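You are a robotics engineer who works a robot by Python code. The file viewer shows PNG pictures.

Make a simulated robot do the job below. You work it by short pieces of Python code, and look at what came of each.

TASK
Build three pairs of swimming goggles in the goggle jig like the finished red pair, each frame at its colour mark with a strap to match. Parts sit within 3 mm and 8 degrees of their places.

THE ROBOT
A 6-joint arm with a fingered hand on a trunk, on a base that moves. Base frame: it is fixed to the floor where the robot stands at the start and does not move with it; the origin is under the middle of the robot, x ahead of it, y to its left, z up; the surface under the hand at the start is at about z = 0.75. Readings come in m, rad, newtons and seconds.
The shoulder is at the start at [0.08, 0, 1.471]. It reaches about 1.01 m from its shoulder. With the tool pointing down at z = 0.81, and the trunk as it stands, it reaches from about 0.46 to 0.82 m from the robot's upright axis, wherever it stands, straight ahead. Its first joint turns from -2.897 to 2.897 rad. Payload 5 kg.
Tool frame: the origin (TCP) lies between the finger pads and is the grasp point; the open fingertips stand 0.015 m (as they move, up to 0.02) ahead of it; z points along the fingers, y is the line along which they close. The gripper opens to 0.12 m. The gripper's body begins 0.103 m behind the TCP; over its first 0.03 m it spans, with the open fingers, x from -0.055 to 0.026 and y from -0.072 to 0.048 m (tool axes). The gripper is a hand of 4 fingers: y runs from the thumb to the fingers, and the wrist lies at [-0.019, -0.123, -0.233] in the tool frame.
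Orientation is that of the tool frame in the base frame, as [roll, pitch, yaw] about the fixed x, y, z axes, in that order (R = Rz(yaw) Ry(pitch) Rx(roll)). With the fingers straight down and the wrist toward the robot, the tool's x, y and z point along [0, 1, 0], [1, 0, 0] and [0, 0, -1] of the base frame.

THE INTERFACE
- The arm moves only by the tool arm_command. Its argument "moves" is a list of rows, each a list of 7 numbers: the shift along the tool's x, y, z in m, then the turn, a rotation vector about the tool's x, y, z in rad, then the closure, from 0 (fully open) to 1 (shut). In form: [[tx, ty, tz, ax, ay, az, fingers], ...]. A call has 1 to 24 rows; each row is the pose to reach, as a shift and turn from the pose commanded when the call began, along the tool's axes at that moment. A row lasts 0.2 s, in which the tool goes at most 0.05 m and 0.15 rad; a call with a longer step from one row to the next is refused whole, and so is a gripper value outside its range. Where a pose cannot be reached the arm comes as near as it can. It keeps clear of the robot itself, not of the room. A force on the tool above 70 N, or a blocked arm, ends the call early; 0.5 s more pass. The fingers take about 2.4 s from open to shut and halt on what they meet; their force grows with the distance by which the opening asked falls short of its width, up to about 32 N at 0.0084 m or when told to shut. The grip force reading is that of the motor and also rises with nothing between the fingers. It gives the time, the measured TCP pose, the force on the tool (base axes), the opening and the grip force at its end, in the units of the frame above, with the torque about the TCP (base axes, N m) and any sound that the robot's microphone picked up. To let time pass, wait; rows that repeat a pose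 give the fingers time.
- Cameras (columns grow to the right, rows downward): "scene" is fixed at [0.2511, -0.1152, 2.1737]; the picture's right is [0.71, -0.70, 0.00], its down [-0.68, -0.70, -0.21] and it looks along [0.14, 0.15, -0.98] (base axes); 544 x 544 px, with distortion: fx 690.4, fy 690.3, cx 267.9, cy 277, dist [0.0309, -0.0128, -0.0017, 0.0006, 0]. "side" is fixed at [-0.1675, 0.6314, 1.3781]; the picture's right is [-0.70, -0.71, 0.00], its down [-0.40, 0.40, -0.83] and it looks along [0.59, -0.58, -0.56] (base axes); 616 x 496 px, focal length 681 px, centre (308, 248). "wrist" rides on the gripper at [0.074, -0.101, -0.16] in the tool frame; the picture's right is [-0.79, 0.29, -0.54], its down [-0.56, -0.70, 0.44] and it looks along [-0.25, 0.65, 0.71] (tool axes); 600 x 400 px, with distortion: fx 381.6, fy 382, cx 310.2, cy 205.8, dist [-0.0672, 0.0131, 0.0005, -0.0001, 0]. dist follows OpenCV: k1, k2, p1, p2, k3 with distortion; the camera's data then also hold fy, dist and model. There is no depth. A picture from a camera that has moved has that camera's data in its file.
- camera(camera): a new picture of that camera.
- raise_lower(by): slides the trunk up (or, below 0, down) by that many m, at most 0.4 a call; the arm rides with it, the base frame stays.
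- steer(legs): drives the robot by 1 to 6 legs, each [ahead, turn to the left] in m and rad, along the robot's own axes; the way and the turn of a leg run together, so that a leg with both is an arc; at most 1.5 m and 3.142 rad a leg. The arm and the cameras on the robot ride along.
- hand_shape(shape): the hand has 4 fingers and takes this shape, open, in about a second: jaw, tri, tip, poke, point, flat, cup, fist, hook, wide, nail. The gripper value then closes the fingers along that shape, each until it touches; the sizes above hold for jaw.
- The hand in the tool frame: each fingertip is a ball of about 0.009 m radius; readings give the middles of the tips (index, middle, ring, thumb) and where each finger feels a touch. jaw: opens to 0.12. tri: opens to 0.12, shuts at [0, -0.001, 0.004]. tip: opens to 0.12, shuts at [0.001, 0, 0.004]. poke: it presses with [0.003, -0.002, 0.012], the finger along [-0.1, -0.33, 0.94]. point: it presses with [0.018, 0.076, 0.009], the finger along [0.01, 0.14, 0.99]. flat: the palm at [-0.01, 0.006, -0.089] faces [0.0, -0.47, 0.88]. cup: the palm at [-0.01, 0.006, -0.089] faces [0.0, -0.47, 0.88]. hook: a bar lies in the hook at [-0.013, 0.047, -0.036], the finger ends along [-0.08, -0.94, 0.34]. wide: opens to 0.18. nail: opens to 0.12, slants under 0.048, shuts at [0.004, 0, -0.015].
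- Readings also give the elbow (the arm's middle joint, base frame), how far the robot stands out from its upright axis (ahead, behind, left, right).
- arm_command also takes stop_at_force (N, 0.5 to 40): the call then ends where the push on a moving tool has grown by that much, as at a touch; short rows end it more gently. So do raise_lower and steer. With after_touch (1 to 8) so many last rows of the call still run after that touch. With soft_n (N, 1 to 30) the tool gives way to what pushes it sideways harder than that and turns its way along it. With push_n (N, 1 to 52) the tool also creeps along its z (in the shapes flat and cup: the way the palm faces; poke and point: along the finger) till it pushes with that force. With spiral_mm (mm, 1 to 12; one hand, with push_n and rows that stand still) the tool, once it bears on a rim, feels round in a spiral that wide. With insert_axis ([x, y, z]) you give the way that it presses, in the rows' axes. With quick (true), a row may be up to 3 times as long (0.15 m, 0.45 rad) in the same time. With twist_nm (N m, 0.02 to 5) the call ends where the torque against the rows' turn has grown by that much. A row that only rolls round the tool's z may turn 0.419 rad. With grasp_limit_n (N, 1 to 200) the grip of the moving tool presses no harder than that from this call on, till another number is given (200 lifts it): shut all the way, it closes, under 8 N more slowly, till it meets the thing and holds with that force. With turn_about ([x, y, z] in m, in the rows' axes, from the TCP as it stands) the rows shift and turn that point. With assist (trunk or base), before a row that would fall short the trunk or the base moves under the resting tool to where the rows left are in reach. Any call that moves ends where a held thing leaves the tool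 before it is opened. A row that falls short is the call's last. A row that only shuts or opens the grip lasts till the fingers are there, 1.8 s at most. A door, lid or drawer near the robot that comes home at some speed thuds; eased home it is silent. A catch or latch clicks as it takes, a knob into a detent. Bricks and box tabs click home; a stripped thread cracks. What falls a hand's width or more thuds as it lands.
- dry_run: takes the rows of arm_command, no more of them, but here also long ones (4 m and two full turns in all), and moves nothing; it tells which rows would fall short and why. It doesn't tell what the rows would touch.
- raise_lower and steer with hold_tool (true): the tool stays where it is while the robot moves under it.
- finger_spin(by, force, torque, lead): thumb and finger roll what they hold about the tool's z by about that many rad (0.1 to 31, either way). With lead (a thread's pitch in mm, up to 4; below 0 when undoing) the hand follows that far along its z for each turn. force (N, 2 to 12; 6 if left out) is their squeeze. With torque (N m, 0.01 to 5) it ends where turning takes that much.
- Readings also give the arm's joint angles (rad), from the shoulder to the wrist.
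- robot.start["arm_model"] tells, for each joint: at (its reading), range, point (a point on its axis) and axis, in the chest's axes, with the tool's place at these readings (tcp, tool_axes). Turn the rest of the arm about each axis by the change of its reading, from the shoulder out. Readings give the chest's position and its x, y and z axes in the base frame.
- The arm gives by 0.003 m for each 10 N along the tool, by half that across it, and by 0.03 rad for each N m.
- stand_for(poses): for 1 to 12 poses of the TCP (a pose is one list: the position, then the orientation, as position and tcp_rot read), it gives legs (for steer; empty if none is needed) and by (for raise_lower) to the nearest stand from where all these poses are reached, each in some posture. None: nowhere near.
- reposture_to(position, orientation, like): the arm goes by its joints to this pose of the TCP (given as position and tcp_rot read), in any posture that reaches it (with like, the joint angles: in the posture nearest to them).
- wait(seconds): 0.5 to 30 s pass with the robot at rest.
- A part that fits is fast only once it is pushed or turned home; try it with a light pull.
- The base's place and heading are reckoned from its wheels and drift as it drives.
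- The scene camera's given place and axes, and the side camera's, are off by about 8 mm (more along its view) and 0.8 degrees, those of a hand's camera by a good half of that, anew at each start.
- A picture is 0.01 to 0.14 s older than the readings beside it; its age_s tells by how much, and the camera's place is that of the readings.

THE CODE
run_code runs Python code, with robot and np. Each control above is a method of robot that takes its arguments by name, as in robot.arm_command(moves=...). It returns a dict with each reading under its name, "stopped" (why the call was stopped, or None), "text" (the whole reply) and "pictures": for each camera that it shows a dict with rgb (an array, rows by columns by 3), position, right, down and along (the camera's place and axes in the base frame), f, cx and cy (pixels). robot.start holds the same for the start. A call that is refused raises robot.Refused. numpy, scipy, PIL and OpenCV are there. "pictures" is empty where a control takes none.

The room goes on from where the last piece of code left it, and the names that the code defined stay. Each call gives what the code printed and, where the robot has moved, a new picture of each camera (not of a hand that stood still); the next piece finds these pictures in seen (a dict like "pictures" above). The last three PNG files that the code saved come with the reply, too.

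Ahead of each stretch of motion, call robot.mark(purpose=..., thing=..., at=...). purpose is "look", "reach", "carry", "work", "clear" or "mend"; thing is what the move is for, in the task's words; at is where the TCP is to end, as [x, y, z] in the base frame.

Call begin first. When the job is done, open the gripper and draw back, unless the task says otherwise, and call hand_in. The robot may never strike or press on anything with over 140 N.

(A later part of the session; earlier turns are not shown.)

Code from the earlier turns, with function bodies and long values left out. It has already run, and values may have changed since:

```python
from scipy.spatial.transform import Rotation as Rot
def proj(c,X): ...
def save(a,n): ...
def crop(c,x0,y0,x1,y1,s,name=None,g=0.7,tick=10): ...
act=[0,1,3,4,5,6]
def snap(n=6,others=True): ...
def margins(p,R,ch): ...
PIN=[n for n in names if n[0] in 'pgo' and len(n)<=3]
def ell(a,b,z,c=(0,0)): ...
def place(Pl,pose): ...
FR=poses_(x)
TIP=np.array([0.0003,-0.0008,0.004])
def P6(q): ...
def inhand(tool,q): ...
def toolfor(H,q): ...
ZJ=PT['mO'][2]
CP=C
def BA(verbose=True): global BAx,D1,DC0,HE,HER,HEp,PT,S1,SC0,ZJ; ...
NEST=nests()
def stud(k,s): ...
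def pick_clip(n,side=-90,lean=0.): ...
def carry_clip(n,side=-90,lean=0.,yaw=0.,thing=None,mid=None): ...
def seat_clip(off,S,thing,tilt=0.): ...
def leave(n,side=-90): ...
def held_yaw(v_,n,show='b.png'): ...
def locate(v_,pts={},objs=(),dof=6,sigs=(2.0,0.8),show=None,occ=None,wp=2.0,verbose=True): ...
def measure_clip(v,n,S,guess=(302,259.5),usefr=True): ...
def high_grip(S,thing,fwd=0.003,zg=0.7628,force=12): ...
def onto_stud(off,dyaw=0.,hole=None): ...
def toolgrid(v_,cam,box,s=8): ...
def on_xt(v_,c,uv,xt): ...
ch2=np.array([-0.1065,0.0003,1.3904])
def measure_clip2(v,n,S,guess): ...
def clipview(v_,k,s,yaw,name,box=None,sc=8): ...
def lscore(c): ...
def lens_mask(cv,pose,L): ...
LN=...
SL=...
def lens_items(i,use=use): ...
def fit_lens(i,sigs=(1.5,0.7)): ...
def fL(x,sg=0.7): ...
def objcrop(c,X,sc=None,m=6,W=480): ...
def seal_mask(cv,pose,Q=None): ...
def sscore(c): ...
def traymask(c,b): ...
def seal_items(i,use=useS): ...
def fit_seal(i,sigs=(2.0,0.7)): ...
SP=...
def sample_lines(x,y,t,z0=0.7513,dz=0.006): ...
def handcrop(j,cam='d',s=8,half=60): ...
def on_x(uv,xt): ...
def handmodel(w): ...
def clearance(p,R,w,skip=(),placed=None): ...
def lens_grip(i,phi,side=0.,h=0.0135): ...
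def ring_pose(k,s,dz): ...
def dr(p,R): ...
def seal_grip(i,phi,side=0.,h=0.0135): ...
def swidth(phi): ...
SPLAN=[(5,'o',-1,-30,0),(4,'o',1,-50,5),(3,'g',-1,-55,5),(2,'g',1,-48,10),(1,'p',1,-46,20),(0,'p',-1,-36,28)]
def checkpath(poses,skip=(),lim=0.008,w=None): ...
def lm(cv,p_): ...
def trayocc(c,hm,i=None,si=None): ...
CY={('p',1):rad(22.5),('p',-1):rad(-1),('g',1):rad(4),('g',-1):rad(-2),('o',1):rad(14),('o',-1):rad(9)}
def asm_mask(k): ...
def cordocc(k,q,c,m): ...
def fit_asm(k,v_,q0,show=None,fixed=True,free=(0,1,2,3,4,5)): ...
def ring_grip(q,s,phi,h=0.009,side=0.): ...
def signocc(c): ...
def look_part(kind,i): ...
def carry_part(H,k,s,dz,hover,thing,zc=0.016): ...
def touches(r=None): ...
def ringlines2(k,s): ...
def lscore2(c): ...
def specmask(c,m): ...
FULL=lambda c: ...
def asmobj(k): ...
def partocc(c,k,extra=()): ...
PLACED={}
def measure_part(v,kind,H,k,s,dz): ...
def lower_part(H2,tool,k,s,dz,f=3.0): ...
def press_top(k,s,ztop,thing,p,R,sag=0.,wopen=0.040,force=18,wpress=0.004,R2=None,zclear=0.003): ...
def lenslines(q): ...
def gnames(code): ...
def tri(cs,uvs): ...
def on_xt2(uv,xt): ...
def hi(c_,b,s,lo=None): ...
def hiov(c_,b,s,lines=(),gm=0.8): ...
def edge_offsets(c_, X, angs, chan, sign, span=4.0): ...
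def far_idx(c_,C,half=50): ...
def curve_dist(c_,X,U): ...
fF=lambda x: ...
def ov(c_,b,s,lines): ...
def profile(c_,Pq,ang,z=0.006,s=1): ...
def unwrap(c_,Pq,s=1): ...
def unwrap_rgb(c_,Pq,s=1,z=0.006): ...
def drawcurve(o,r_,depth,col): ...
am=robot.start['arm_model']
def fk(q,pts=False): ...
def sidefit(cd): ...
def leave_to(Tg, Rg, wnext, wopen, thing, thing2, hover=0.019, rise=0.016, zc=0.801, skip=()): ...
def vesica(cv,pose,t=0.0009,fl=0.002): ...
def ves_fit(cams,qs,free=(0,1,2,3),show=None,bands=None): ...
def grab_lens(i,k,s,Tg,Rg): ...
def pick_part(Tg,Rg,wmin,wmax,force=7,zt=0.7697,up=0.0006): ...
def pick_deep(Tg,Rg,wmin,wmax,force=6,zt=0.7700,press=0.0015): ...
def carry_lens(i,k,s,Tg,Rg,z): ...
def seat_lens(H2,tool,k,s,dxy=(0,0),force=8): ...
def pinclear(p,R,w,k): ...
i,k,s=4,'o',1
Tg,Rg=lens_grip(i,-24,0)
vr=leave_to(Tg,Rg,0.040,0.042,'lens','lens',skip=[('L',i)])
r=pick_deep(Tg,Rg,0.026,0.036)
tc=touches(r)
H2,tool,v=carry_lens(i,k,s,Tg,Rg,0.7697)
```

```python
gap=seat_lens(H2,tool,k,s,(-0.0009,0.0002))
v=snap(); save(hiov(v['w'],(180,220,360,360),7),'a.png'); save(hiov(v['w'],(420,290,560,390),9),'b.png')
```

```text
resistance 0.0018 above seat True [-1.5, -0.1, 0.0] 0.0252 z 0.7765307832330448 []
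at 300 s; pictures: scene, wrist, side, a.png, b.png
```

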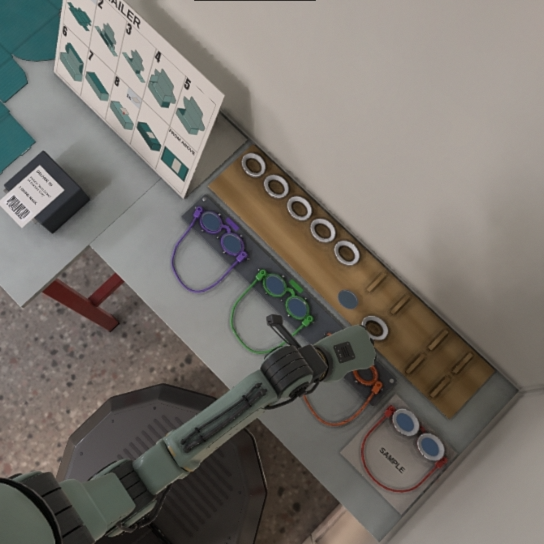

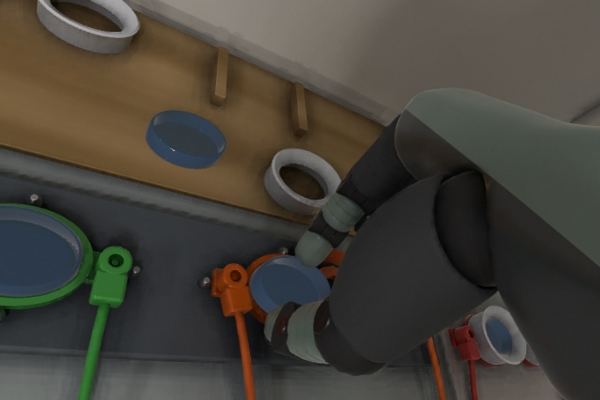

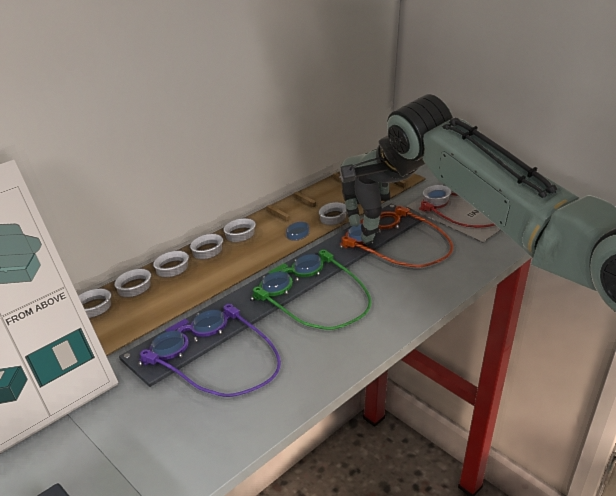

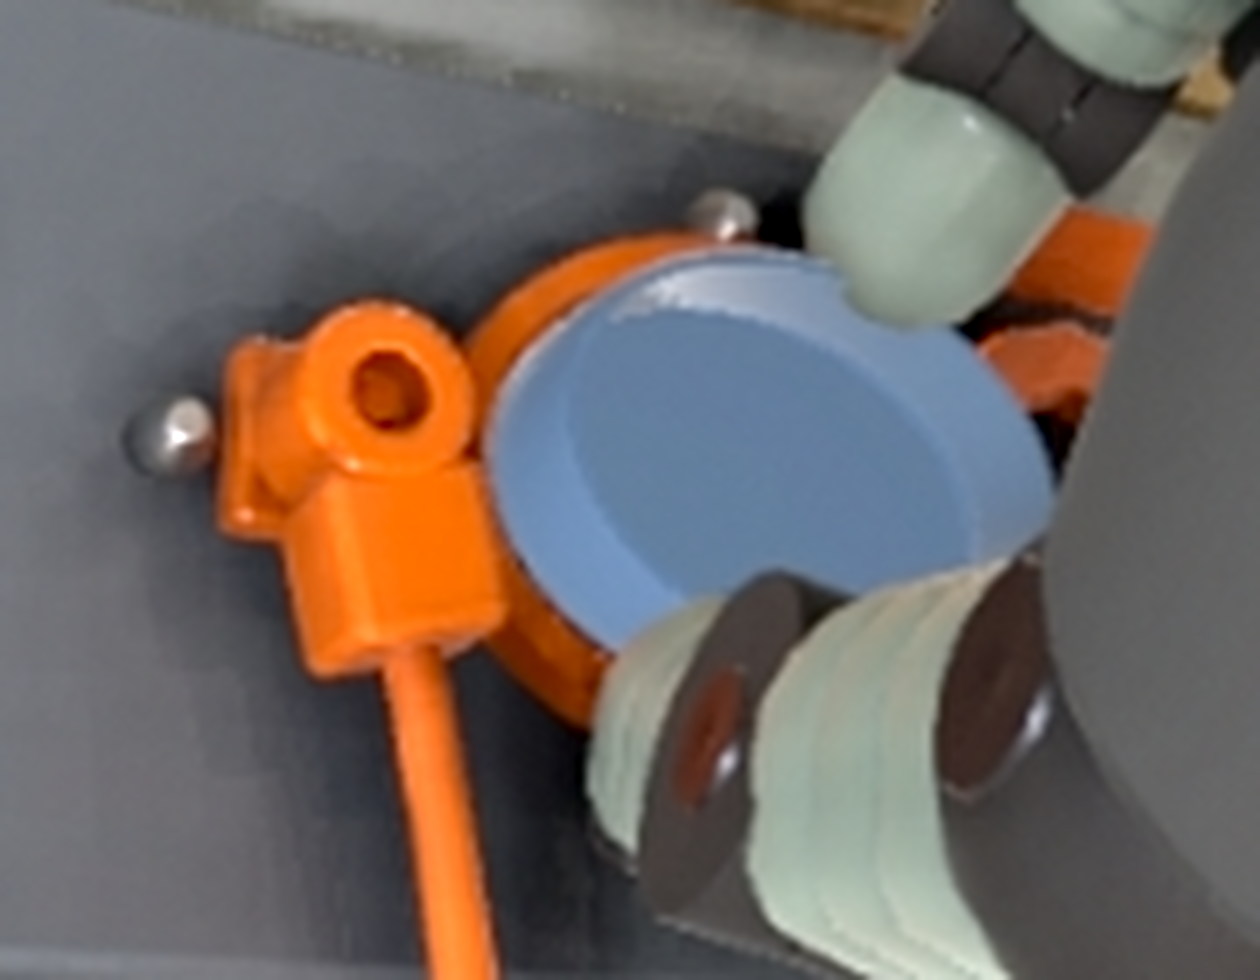

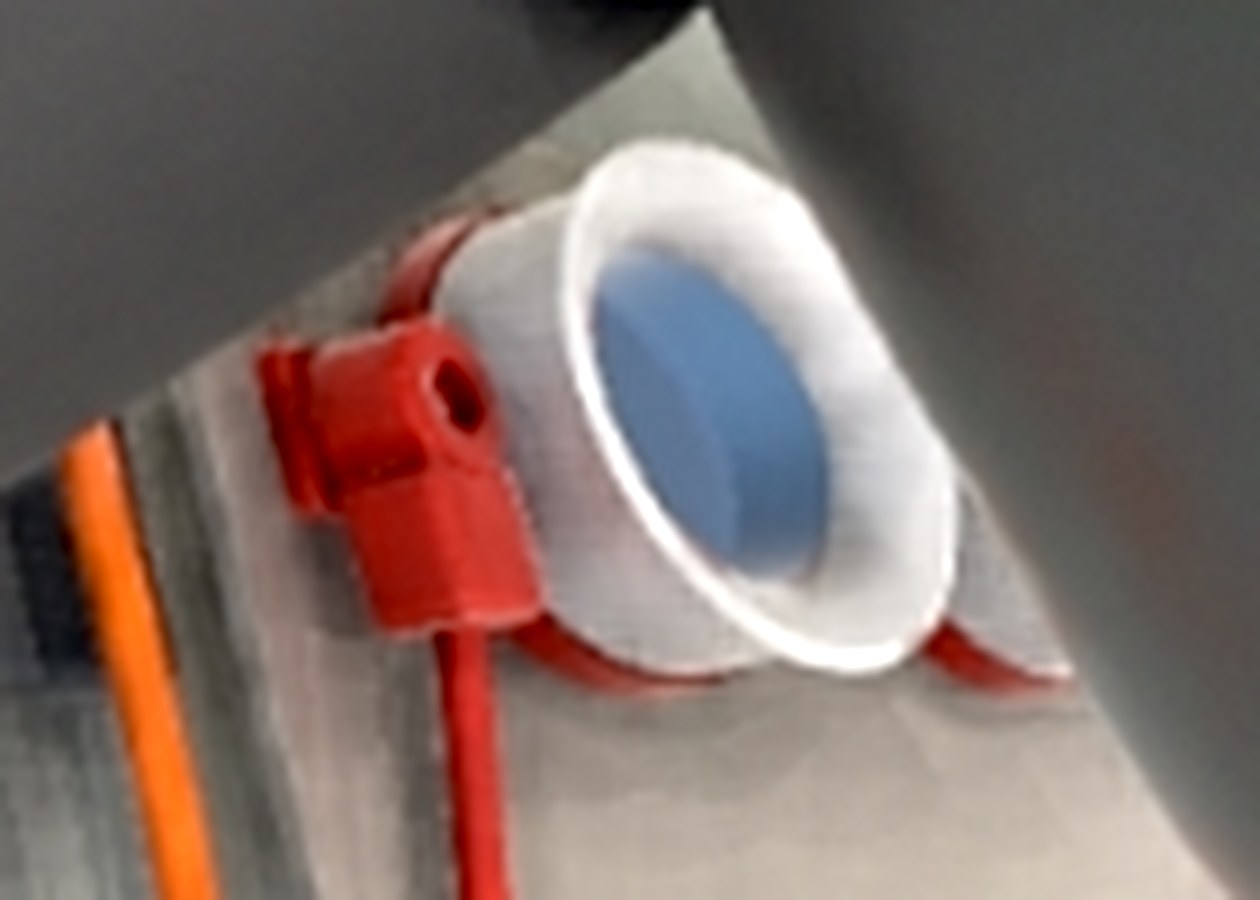

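```python
PLACED[(k,s)]=('L',np.r_[ring_pose(k,s,0.0025),0,0])
i,k,s=5,'o',-1
Tg,Rg=lens_grip(i,-23,0)
vr=leave_to(Tg,Rg,0.040,0.042,'lens','lens',skip=[('L',i)])
v=look_part('L',i)
save(crop(vr['w'],150,210,380,390,5),'a.png')
```

```text
released 0.0404 [-0.2, 0.0, -1.1] None []
{'sign': 0.2827, 'wall': 0.059, 'part': 0.022}
t 303.4 pos [ 0.5353 -0.0279  0.7886] rot [178.13   0.17  70.82] F [-0.5, 0.0, 0.3] T [0.02, 0.0, 0.0] w 0.0385 ff 0.0 stopped None
    fingertips: [[-0.0008, 0.0304, 0.0051], [-0.0112, -0.0035, -0.0552], [-0.0338, -0.0098, -0.0655], [-0.0007, -0.0304, 0.0044]]
    joints allow a turn about the tool's z of: [2.269, -2.618]
   target [ 0.5327 -0.0281  0.788 ] meas [ 0.535  -0.0279  0.7886] rot err deg [-0.15  0.2  -0.23]
L 5 seen off by [0.0004 0.0002] -0.2
at 303 s; pictures: scene, wrist, side, b.png, a.png
```

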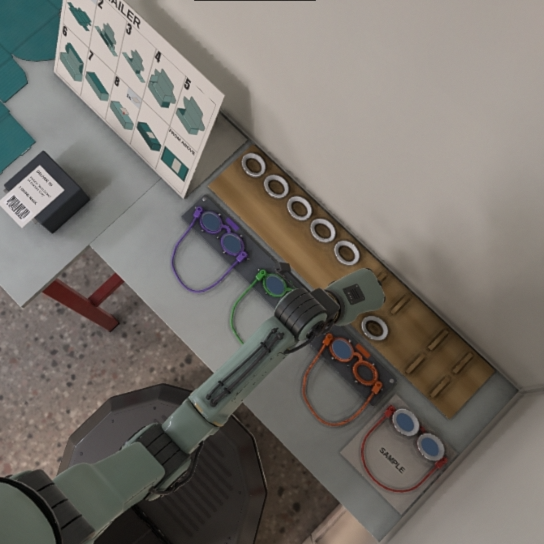

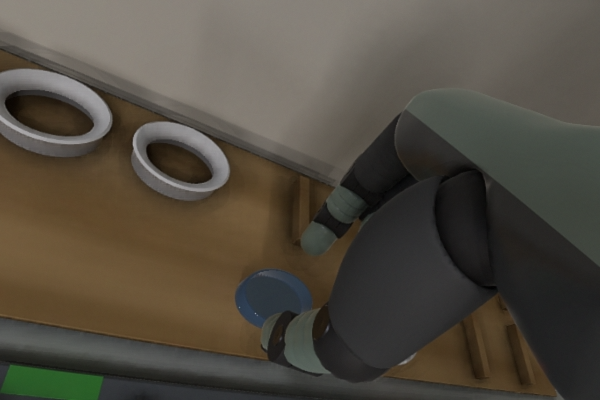

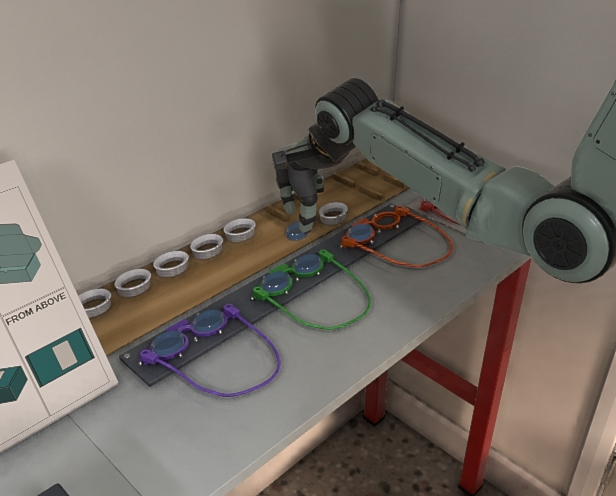

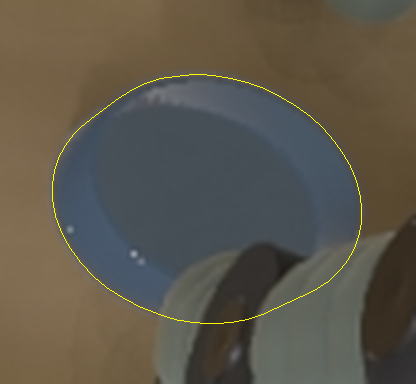

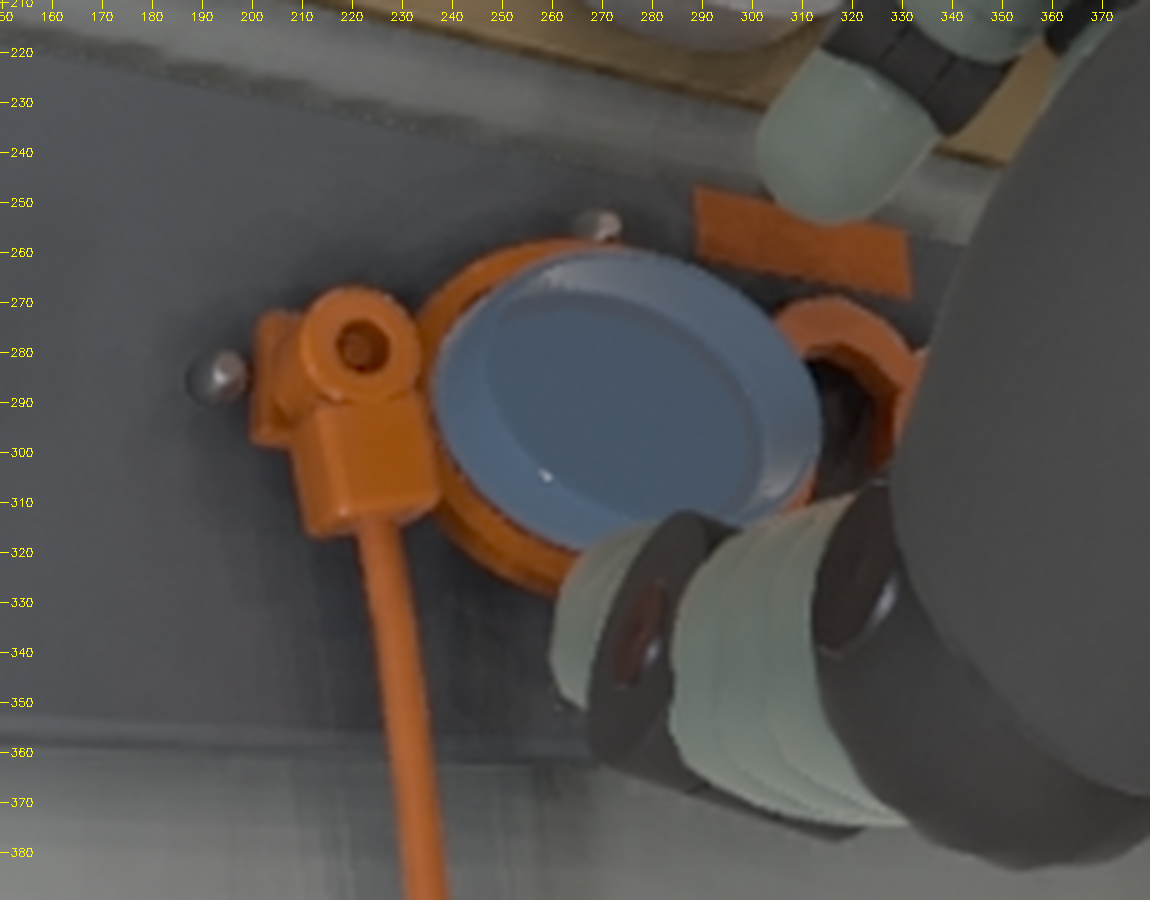

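```python
from scipy.optimize import least_squares as _ls
def backp(c_,u,z): return np.r_[_ls(lambda x:proj(c_,np.r_[x,z])-np.array(u,float),[0.55,-0.03]).x,z]
e1=backp(v['c'],(293,243),0.7525); e2=backp(v['c'],(303,245),0.7525); tipi=Tg+Rg@np.array([0,0.029,0.005])
print(e1,e2,tipi)
assert min(np.linalg.norm((e-tipi)[:2]) for e in (e1,e2))>0.0125
r=pick_deep(Tg,Rg,0.026,0.036,zt=0.7705)
tc=touches(r); print(tc)
assert tc[:,2].mean()<0.0078
H2,tool,v=carry_lens(i,k,s,Tg,Rg,0.7697)
```

```text
[ 0.5756 -0.0416  0.7525] [ 0.5765 -0.0495  0.7525] [ 0.5603 -0.0376  0.765 ]
touch z 0.7706 True [0.9, -0.8, 0.9] meas [ 0.5323 -0.0281  0.7706]
t 306.9 pos [ 0.5327 -0.0282  0.7704] rot [177.9   -0.11  71.1 ] F [0.0, 0.5, -0.5] T [-0.01, -0.01, 0.02] w 0.0276 ff 5.5 stopped None
    mean force: [-0.25, -0.04, 0.03]
    fingertips: [[0.0007, 0.0208, 0.005], [-0.0102, -0.0031, -0.0649], [-0.0332, -0.0078, -0.0726], [-0.0003, -0.0259, 0.0037]]
    touch: [[-0.0002, 0.0152, 0.0059], -, -, [0.0017, -0.0192, 0.005]]
    joints allow a turn about the tool's z of: [2.094, -2.443]
   target [ 0.5327 -0.0281  0.7699] meas [ 0.5323 -0.028   0.7707] rot err deg [ 0.11 -0.11  0.13]
tip gap 0.0287
[[-0.0002  0.0152  0.0059]
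 [ 0.0017 -0.0192  0.005 ]]
H [ 0.0008 -0.0023  0.0169]
{'sign': 0.2857, 'wall': 0.0616, 'part': 1}
t 309.0 pos [ 0.4501 -0.1575  0.7844] rot [178.19  -0.11  67.84] F [-0.2, 0.5, -0.3] T [0.02, 0.0, -0.02] w 0.0276 ff 5.5 stopped None
    fingertips: [[0.0007, 0.0208, 0.005], [-0.0104, -0.0016, -0.0702], [-0.0327, -0.0044, -0.0787], [-0.0003, -0.0259, 0.0037]]
    touch: [[0.0009, 0.015, 0.0061], -, -, [0.0021, -0.0187, 0.0038]]
    joints allow a turn about the tool's z of: [1.92, -2.443]
   target [ 0.4483 -0.1567  0.7842] meas [ 0.449  -0.1578  0.7843] rot err deg [0.16 0.1  0.35]
locate d [ 0.0001  0.0002  0.0002 -0.0003 -0.0001  0.001 ] tool [ 0.4485 -0.1575  0.7845] pt res [[0.5, -1.4], [1.0, -1.5], [1.2, -1.7], [0.9, -1.8]]
['oL', 'oTL', 'oBL', 'oN']
moved in hand [-0.0003 -0.0003] 1.3 | off target [-0.0001 -0.0011  0.0098] 1.6
at 309 s; pictures: scene, wrist, side, c.png, b.png
```

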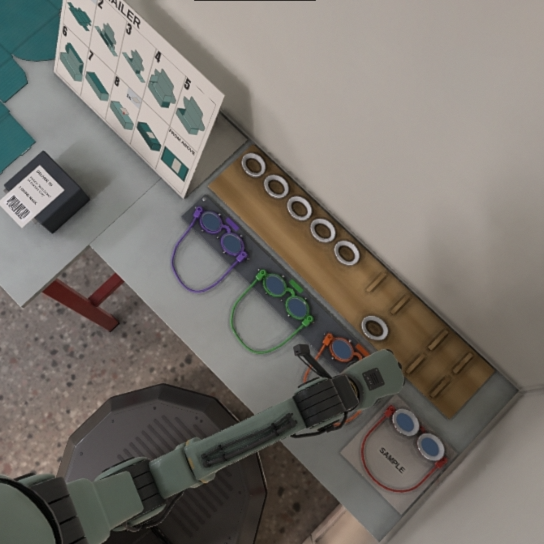

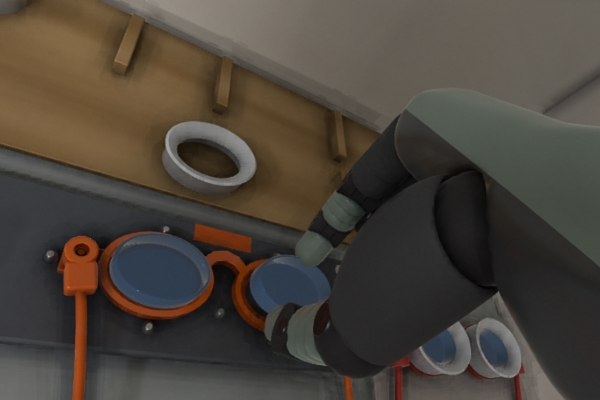

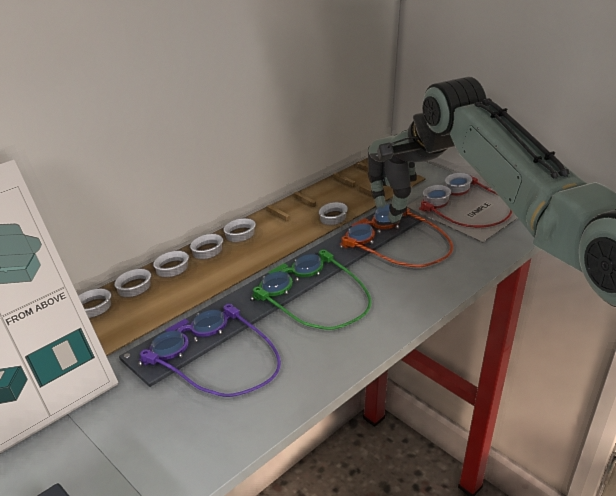

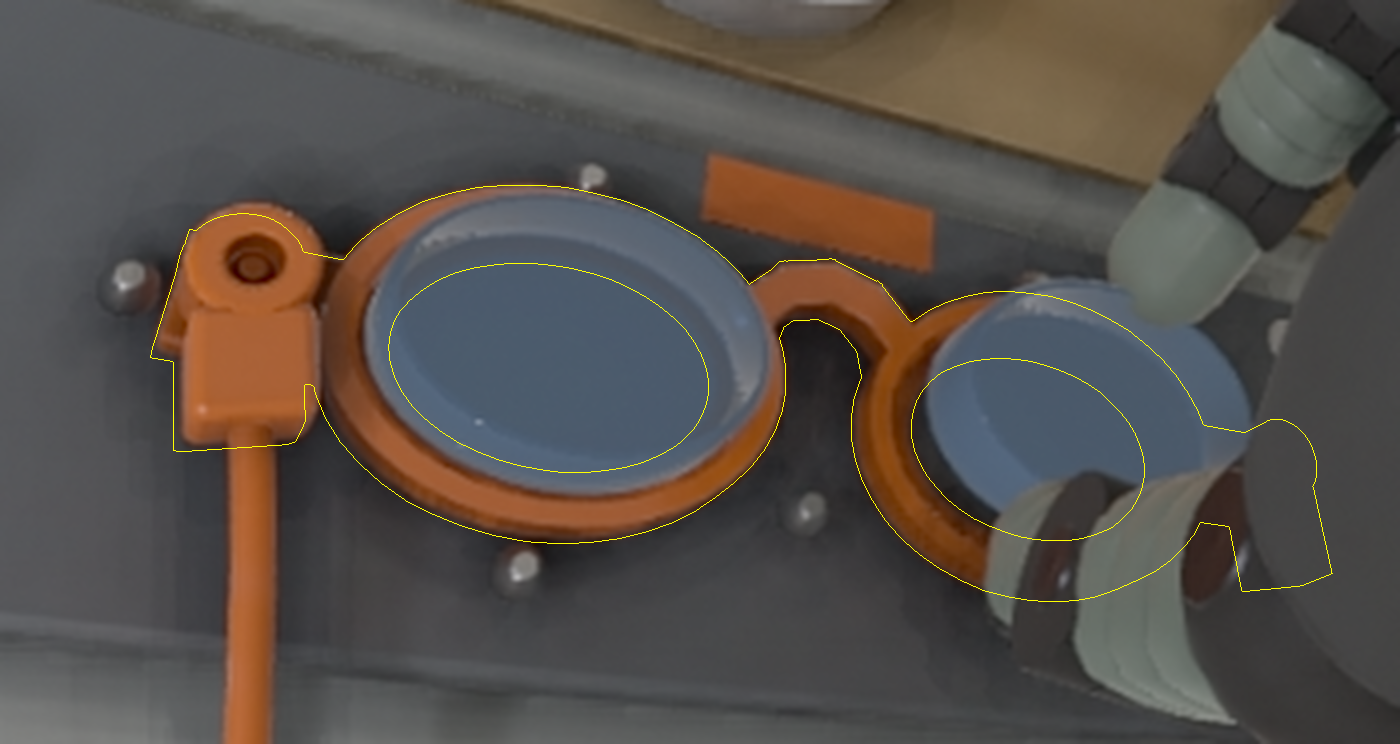

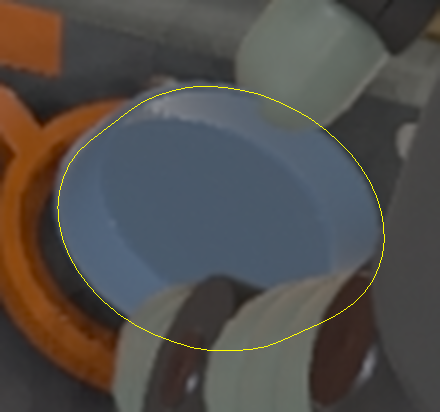

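```python
gap=seat_lens(H2,tool,k,s,(-0.0006,0.0))
v=snap(); save(hiov(v['w'],(180,220,360,360),7),'a.png'); save(hiov(v['w'],(380,295,540,395),8),'b.png')
print(SPLAN)
```

```text
resistance 0.0018 above seat True [0.0, -0.8, 0.8] 0.0279 z 0.776522066172696 []
[(5, 'o', -1, -30, 0), (4, 'o', 1, -50, 5), (3, 'g', -1, -55, 5), (2, 'g', 1, -48, 10), (1, 'p', 1, -46, 20), (0, 'p', -1, -36, 28)]
at 311 s; pictures: scene, wrist, side, a.png, b.png
```

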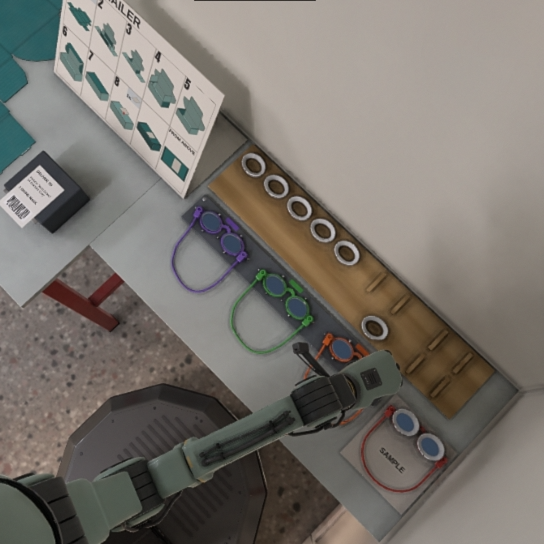

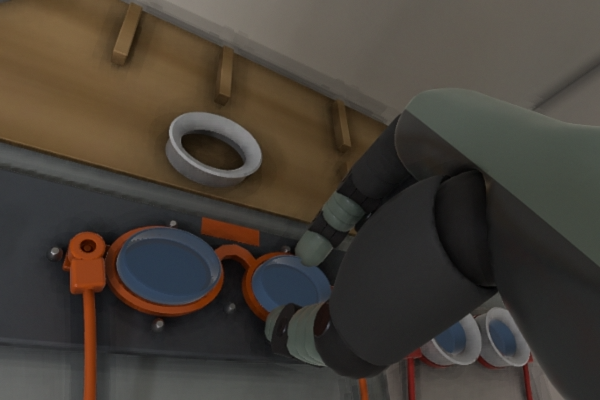

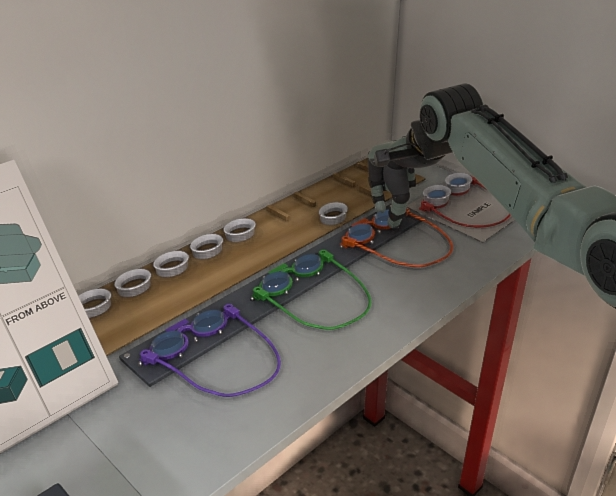

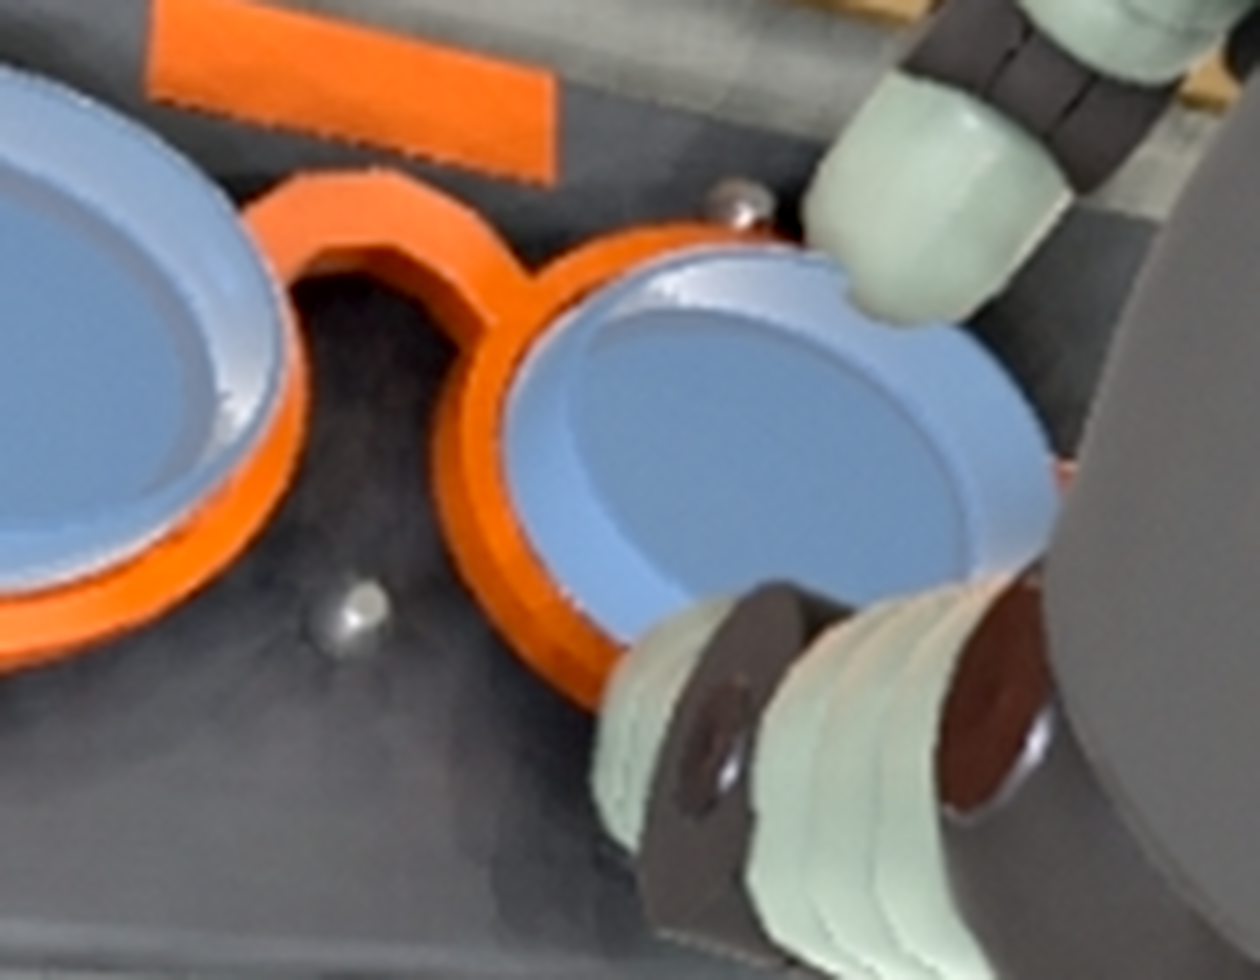

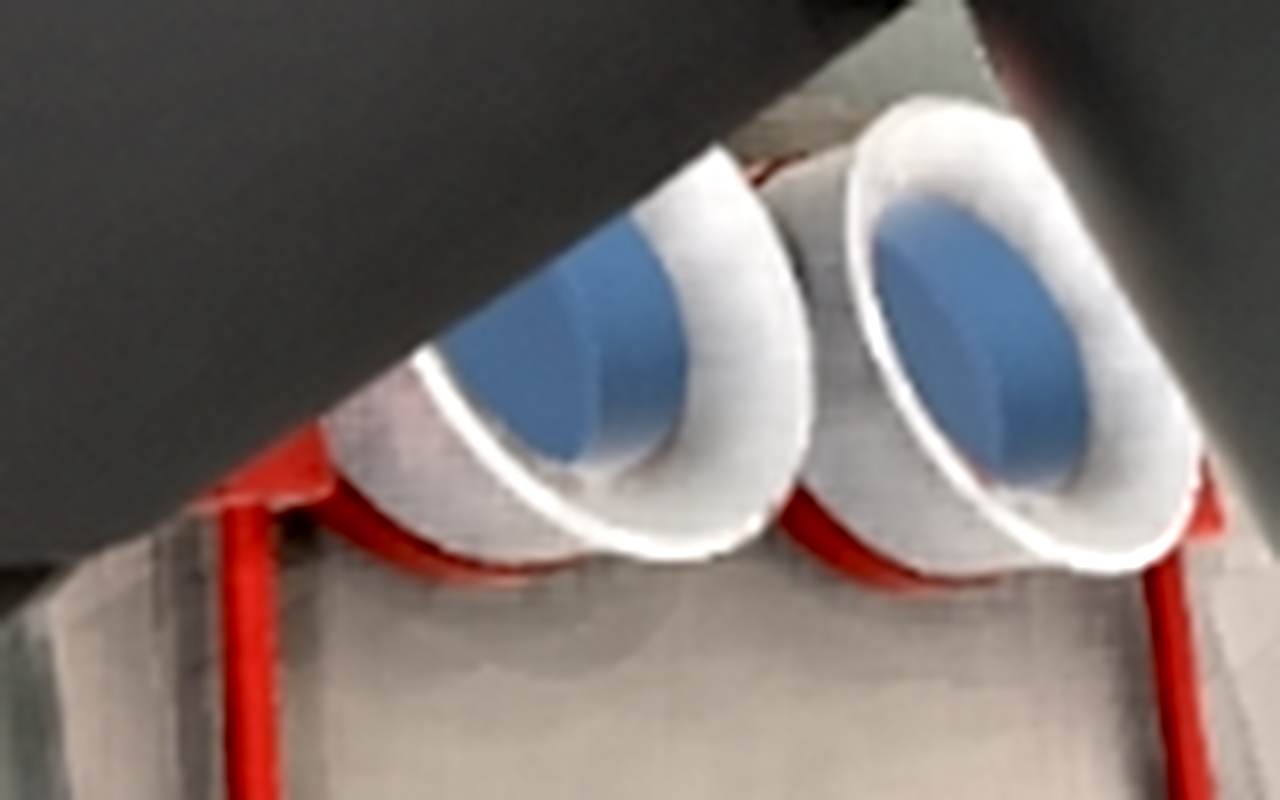

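```python
PLACED[(k,s)]=('L',np.r_[ring_pose(k,s,0.0025),0,0])
print(CP); print(TIP)
```

```text
{'r': np.float64(0.006014703448570342), 'h': 0.0095, 'bw': np.float64(0.005728443795521272), 'b0': 0.004, 'b1': np.float64(0.01675587634744922), 'bh': np.float64(0.008696652818886628), 'cr': 0.0017, 'cz': np.float64(0.0036540587841390067)}
[ 0.0003 -0.0008  0.004 ]
at 311 s; pictures: none, as the robot has not moved
```

```python
def clip_pts(k,s):
    P=P6(np.r_[FR[k][:2],ZJ,FR[k][3]]); cp=(place(np.array([[0,s*0.069,0.005]]),P)[0],P[1]@Rot.from_rotvec([0,0,CY[(k,s)]]).as_matrix())
    X=[ell(.0062,.0062,.0098)]+[np.array([(x,y,.009) for x in np.linspace(-.004,-.0175,8) for y in np.linspace(-.006,.006,5)])]+[np.array([(x,0,.0056) for x in np.linspace(-.017,-.05,12)])]
    return place(np.concatenate(X),cp)
def seal_pts(q): return np.concatenate([place(ell(SP['a']*f,SP['b']*f,SP['h']),q) for f in(1,.8)]+[place(ell(SP['a0'],SP['b0'],.008),q)])
def jigclear(p,R,w,seals=()):
    Hm=handmodel(w); X=p+Hm[:,:3]@R.T; out={}
    dist=lambda E:(np.linalg.norm(X[:,None]-E[None],axis=2)-Hm[:,3][:,None]).min()
    out['clip']=min(dist(clip_pts(k_,s_)) for k_ in 'pgo' for s_ in(1,-1))
    out['seal']=min([dist(seal_pts(ring_pose(k_,s_,0.006))) for k_,s_ in seals]+[1])
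    return out
JR=np.array(am['range'])
def jm(p,R):
    e,q_=margins(p,R,ch2); m=np.minimum(q_-JR[:,0],JR[:,1]-q_)[act].min(); return m if e<1e-4 else -e
def evalseal(i_,k_,s_,ph,sd,gone,placed,h=0.015):
    Tg_,Rg_=seal_grip(i_,ph,sd,h); w_=swidth(ph)+0.005
    o,who=clearance(Tg_,Rg_,w_,[('L',j) for j in range(6)]+[('S',j) for j in gone+[i_]])
    H_=inhand((Tg_,Rg_),np.r_[SL[i_][:2],0.7525,SL[i_][3]]); Tp_,Rp_=toolfor(H_,ring_pose(k_,s_,0.006))
    j=jigclear(Tp_,Rp_,w_,placed); j2=jigclear(Tp_,Rp_,w_-0.008,placed); o2,_=clearance(Tp_,Rp_,w_,[('L',j) for j in range(6)]+[('S',j) for j in gone+[i_]])
    return dict(wall=o['wall'],sign=min(o['sign'],o2['sign']),part=o['part'],clip=round(min(j['clip'],j2['clip']),4),seal=round(j['seal'],4),jm=round(min(jm(Tg_,Rg_),jm(Tp_,Rp_)),2))
gone=[];placed=[]
for i_,k_,s_,ph0,sd0 in SPLAN:
    print('seal',i_,k_,s_,'plan',ph0,sd0,evalseal(i_,k_,s_,ph0,sd0,gone,placed))
    if i_!=5:
      for ph,sd in ((-36,20),(-36,28),(-40,15),(-40,22),(-44,12),(-44,18),(-50,10)):
        print('     ',ph,sd,evalseal(i_,k_,s_,ph,sd,gone,placed))
    gone.append(i_); placed.append((k_,s_))
```

```text
seal 5 o -1 plan -30 0 {'wall': 0.0632, 'sign': 0.3506, 'part': 0.132, 'clip': np.float64(0.0191), 'seal': 1, 'jm': np.float64(0.77)}
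seal 4 o 1 plan -50 5 {'wall': 0.0037, 'sign': 0.184, 'part': 0.0101, 'clip': np.float64(-0.0013), 'seal': np.float64(0.009), 'jm': np.float64(0.74)}
      -36 20 {'wall': 0.0026, 'sign': 0.2287, 'part': 0.0188, 'clip': np.float64(0.0032), 'seal': np.float64(0.0114), 'jm': np.float64(0.73)}
      -36 28 {'wall': 0.0039, 'sign': 0.2504, 'part': 0.0188, 'clip': np.float64(0.0031), 'seal': np.float64(0.0048), 'jm': np.float64(0.75)}
      -40 15 {'wall': 0.0029, 'sign': 0.2105, 'part': 0.0164, 'clip': np.float64(0.002), 'seal': np.float64(0.0134), 'jm': np.float64(0.72)}
      -40 22 {'wall': 0.0049, 'sign': 0.2281, 'part': 0.0164, 'clip': np.float64(0.002), 'seal': np.float64(0.0095), 'jm': np.float64(0.72)}
      -44 12 {'wall': 0.0038, 'sign': 0.1996, 'part': 0.0139, 'clip': np.float64(0.0009), 'seal': np.float64(0.0125), 'jm': np.float64(0.72)}
      -44 18 {'wall': 0.0063, 'sign': 0.2131, 'part': 0.0139, 'clip': np.float64(0.0009), 'seal': np.float64(0.0107), 'jm': np.float64(0.71)}
      -50 10 {'wall': 0.0066, 'sign': 0.192, 'part': 0.0101, 'clip': np.float64(-0.0013), 'seal': np.float64(0.0085), 'jm': np.float64(0.73)}
seal 3 g -1 plan -55 5 {'wall': 0.0021, 'sign': 0.116, 'part': 0.0114, 'clip': np.float64(0.0065), 'seal': np.float64(0.0443), 'jm': np.float64(0.54)}
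      -36 20 {'wall': -0.0017, 'sign': 0.1726, 'part': 0.0233, 'clip': np.float64(0.0163), 'seal': np.float64(0.0319), 'jm': np.float64(0.7)}
      -36 28 {'wall': 0.0003, 'sign': 0.1965, 'part': 0.0232, 'clip': np.float64(0.0146), 'seal': np.float64(0.0279), 'jm': np.float64(0.7)}
      -40 15 {'wall': -0.0015, 'sign': 0.1517, 'part': 0.0209, 'clip': np.float64(0.0143), 'seal': np.float64(0.0351), 'jm': np.float64(0.71)}
      -40 22 {'wall': 0.0012, 'sign': 0.1718, 'part': 0.0209, 'clip': np.float64(0.0143), 'seal': np.float64(0.0311), 'jm': np.float64(0.7)}
      -44 12 {'wall': -0.0006, 'sign': 0.1383, 'part': 0.0184, 'clip': np.float64(0.0123), 'seal': np.float64(0.0375), 'jm': np.float64(0.73)}
      -44 18 {'wall': 0.0021, 'sign': 0.1543, 'part': 0.0184, 'clip': np.float64(0.0123), 'seal': np.float64(0.0339), 'jm': np.float64(0.71)}
      -50 10 {'wall': 0.0018, 'sign': 0.1276, 'part': 0.0146, 'clip': np.float64(0.0092), 'seal': np.float64(0.04), 'jm': np.float64(0.68)}
seal 2 g 1 plan -48 10 {'wall': 0.0058, 'sign': 0.0549, 'part': 0.0107, 'clip': np.float64(-0.0003), 'seal': np.float64(0.0099), 'jm': np.float64(0.62)}
      -36 20 {'wall': 0.0029, 'sign': 0.0913, 'part': 0.0182, 'clip': np.float64(0.0054), 'seal': np.float64(0.0114), 'jm': np.float64(0.73)}
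      -36 28 {'wall': 0.0042, 'sign': 0.1143, 'part': 0.0182, 'clip': np.float64(0.0054), 'seal': np.float64(0.0048), 'jm': np.float64(0.72)}
      -40 15 {'wall': 0.0033, 'sign': 0.072, 'part': 0.0157, 'clip': np.float64(0.0034), 'seal': np.float64(0.0134), 'jm': np.float64(0.75)}
      -40 22 {'wall': 0.0053, 'sign': 0.0906, 'part': 0.0157, 'clip': np.float64(0.0034), 'seal': np.float64(0.0095), 'jm': np.float64(0.73)}
      -44 12 {'wall': 0.0043, 'sign': 0.0608, 'part': 0.0132, 'clip': np.float64(0.0015), 'seal': np.float64(0.0125), 'jm': np.float64(0.7)}
      -44 18 {'wall': 0.0067, 'sign': 0.0746, 'part': 0.0132, 'clip': np.float64(0.0015), 'seal': np.float64(0.0107), 'jm': np.float64(0.75)}
      -50 10 {'wall': 0.0071, 'sign': 0.0544, 'part': 0.0095, 'clip': np.float64(-0.0011), 'seal': np.float64(0.0085), 'jm': np.float64(0.59)}
seal 1 p 1 plan -46 20 {'wall': 0.0045, 'sign': 0.0219, 'part': 0.0158, 'clip': np.float64(-0.0001), 'seal': np.float64(0.0982), 'jm': np.float64(0.61)}
      -36 20 {'wall': -0.0008, 'sign': 0.0398, 'part': 0.022, 'clip': np.float64(0.0006), 'seal': np.float64(0.096), 'jm': np.float64(0.73)}
      -36 28 {'wall': 0.0011, 'sign': 0.0578, 'part': 0.022, 'clip': np.float64(0.0005), 'seal': np.float64(0.0888), 'jm': np.float64(0.87)}
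      -40 15 {'wall': -0.0006, 'sign': 0.0168, 'part': 0.0195, 'clip': np.float64(0.0002), 'seal': np.float64(0.1), 'jm': np.float64(0.61)}
      -40 22 {'wall': 0.002, 'sign': 0.0388, 'part': 0.0195, 'clip': np.float64(0.0002), 'seal': np.float64(0.0952), 'jm': np.float64(0.72)}
      -44 12 {'wall': 0.0003, 'sign': 0.0005, 'part': 0.017, 'clip': np.float64(-0.0001), 'seal': np.float64(0.1018), 'jm': np.float64(0.52)}
      -44 18 {'wall': 0.0031, 'sign': 0.0192, 'part': 0.017, 'clip': np.float64(-0.0001), 'seal': np.float64(0.099), 'jm': np.float64(0.6)}
      -50 10 {'wall': 0.0028, 'sign': -0.0115, 'part': 0.0133, 'clip': np.float64(-0.0008), 'seal': np.float64(0.104), 'jm': np.float64(0.43)}
seal 0 p -1 plan -36 28 {'wall': 0.0042, 'sign': 0.0203, 'part': 1.0, 'clip': np.float64(0.0146), 'seal': np.float64(0.018), 'jm': np.float64(0.85)}
      -36 20 {'wall': 0.0029, 'sign': 0.0063, 'part': 1.0, 'clip': np.float64(0.0163), 'seal': np.float64(0.018), 'jm': np.float64(0.79)}
      -36 28 {'wall': 0.0042, 'sign': 0.0203, 'part': 1.0, 'clip': np.float64(0.0146), 'seal': np.float64(0.018), 'jm': np.float64(0.85)}
      -40 15 {'wall': 0.0032, 'sign': -0.009, 'part': 1.0, 'clip': np.float64(0.0143), 'seal': np.float64(0.0156), 'jm': np.float64(0.65)}
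      -40 22 {'wall': 0.0052, 'sign': 0.0053, 'part': 1.0, 'clip': np.float64(0.0143), 'seal': np.float64(0.0155), 'jm': np.float64(0.77)}
      -44 12 {'wall': 0.0041, 'sign': -0.0218, 'part': 1.0, 'clip': np.float64(0.0123), 'seal': np.float64(0.0131), 'jm': np.float64(0.56)}
      -44 18 {'wall': 0.0066, 'sign': -0.0083, 'part': 1.0, 'clip': np.float64(0.0123), 'seal': np.float64(0.0131), 'jm': np.float64(0.65)}
      -50 10 {'wall': 0.0069, 'sign': -0.0166, 'part': 1.0, 'clip': np.float64(0.0092), 'seal': np.float64(0.0093), 'jm': np.float64(0.4)}
at 311 s; pictures: none, as the robot has not moved
```

```python
i,k,s=5,'o',-1; phi=-25
Tg,Rg=seal_grip(i,phi,0,0.016); print(Tg,swidth(phi))
vr=leave_to(Tg,Rg,swidth(phi)+0.007,0.042,'lens','seal',skip=[('S',i)],hover=0.020)
v=look_part('S',i)
save(crop(vr['w'],20,200,380,390,3.6),'a.png')
```

```text
[ 0.5264 -0.1078  0.7715] 0.04633556914467627
released 0.0422 [0.4, 0.3, -0.4] None []
{'sign': 0.3614, 'wall': 0.0616, 'part': 0.1307}
t 314.8 pos [ 0.5273 -0.1078  0.7907] rot [178.25  -0.11  71.1 ] F [1.0, 0.2, 0.4] T [-0.01, 0.0, 0.02] w 0.0508 ff 0.0 stopped None
    fingertips: [[-0.0009, 0.0358, 0.0049], [-0.0112, -0.004, -0.0568], [-0.0329, -0.0076, -0.0658], [-0.0002, -0.0356, 0.0044]]
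    joints allow a turn about the tool's z of: [2.443, -2.443]
   target [ 0.5264 -0.1078  0.7915] meas [ 0.5271 -0.1077  0.7911] rot err deg [ 0.09 -0.22  0.11]
S 5 seen off by [ 0.0003 -0.    ] 1.0
at 315 s; pictures: scene, wrist, side, b.png, a.png
```

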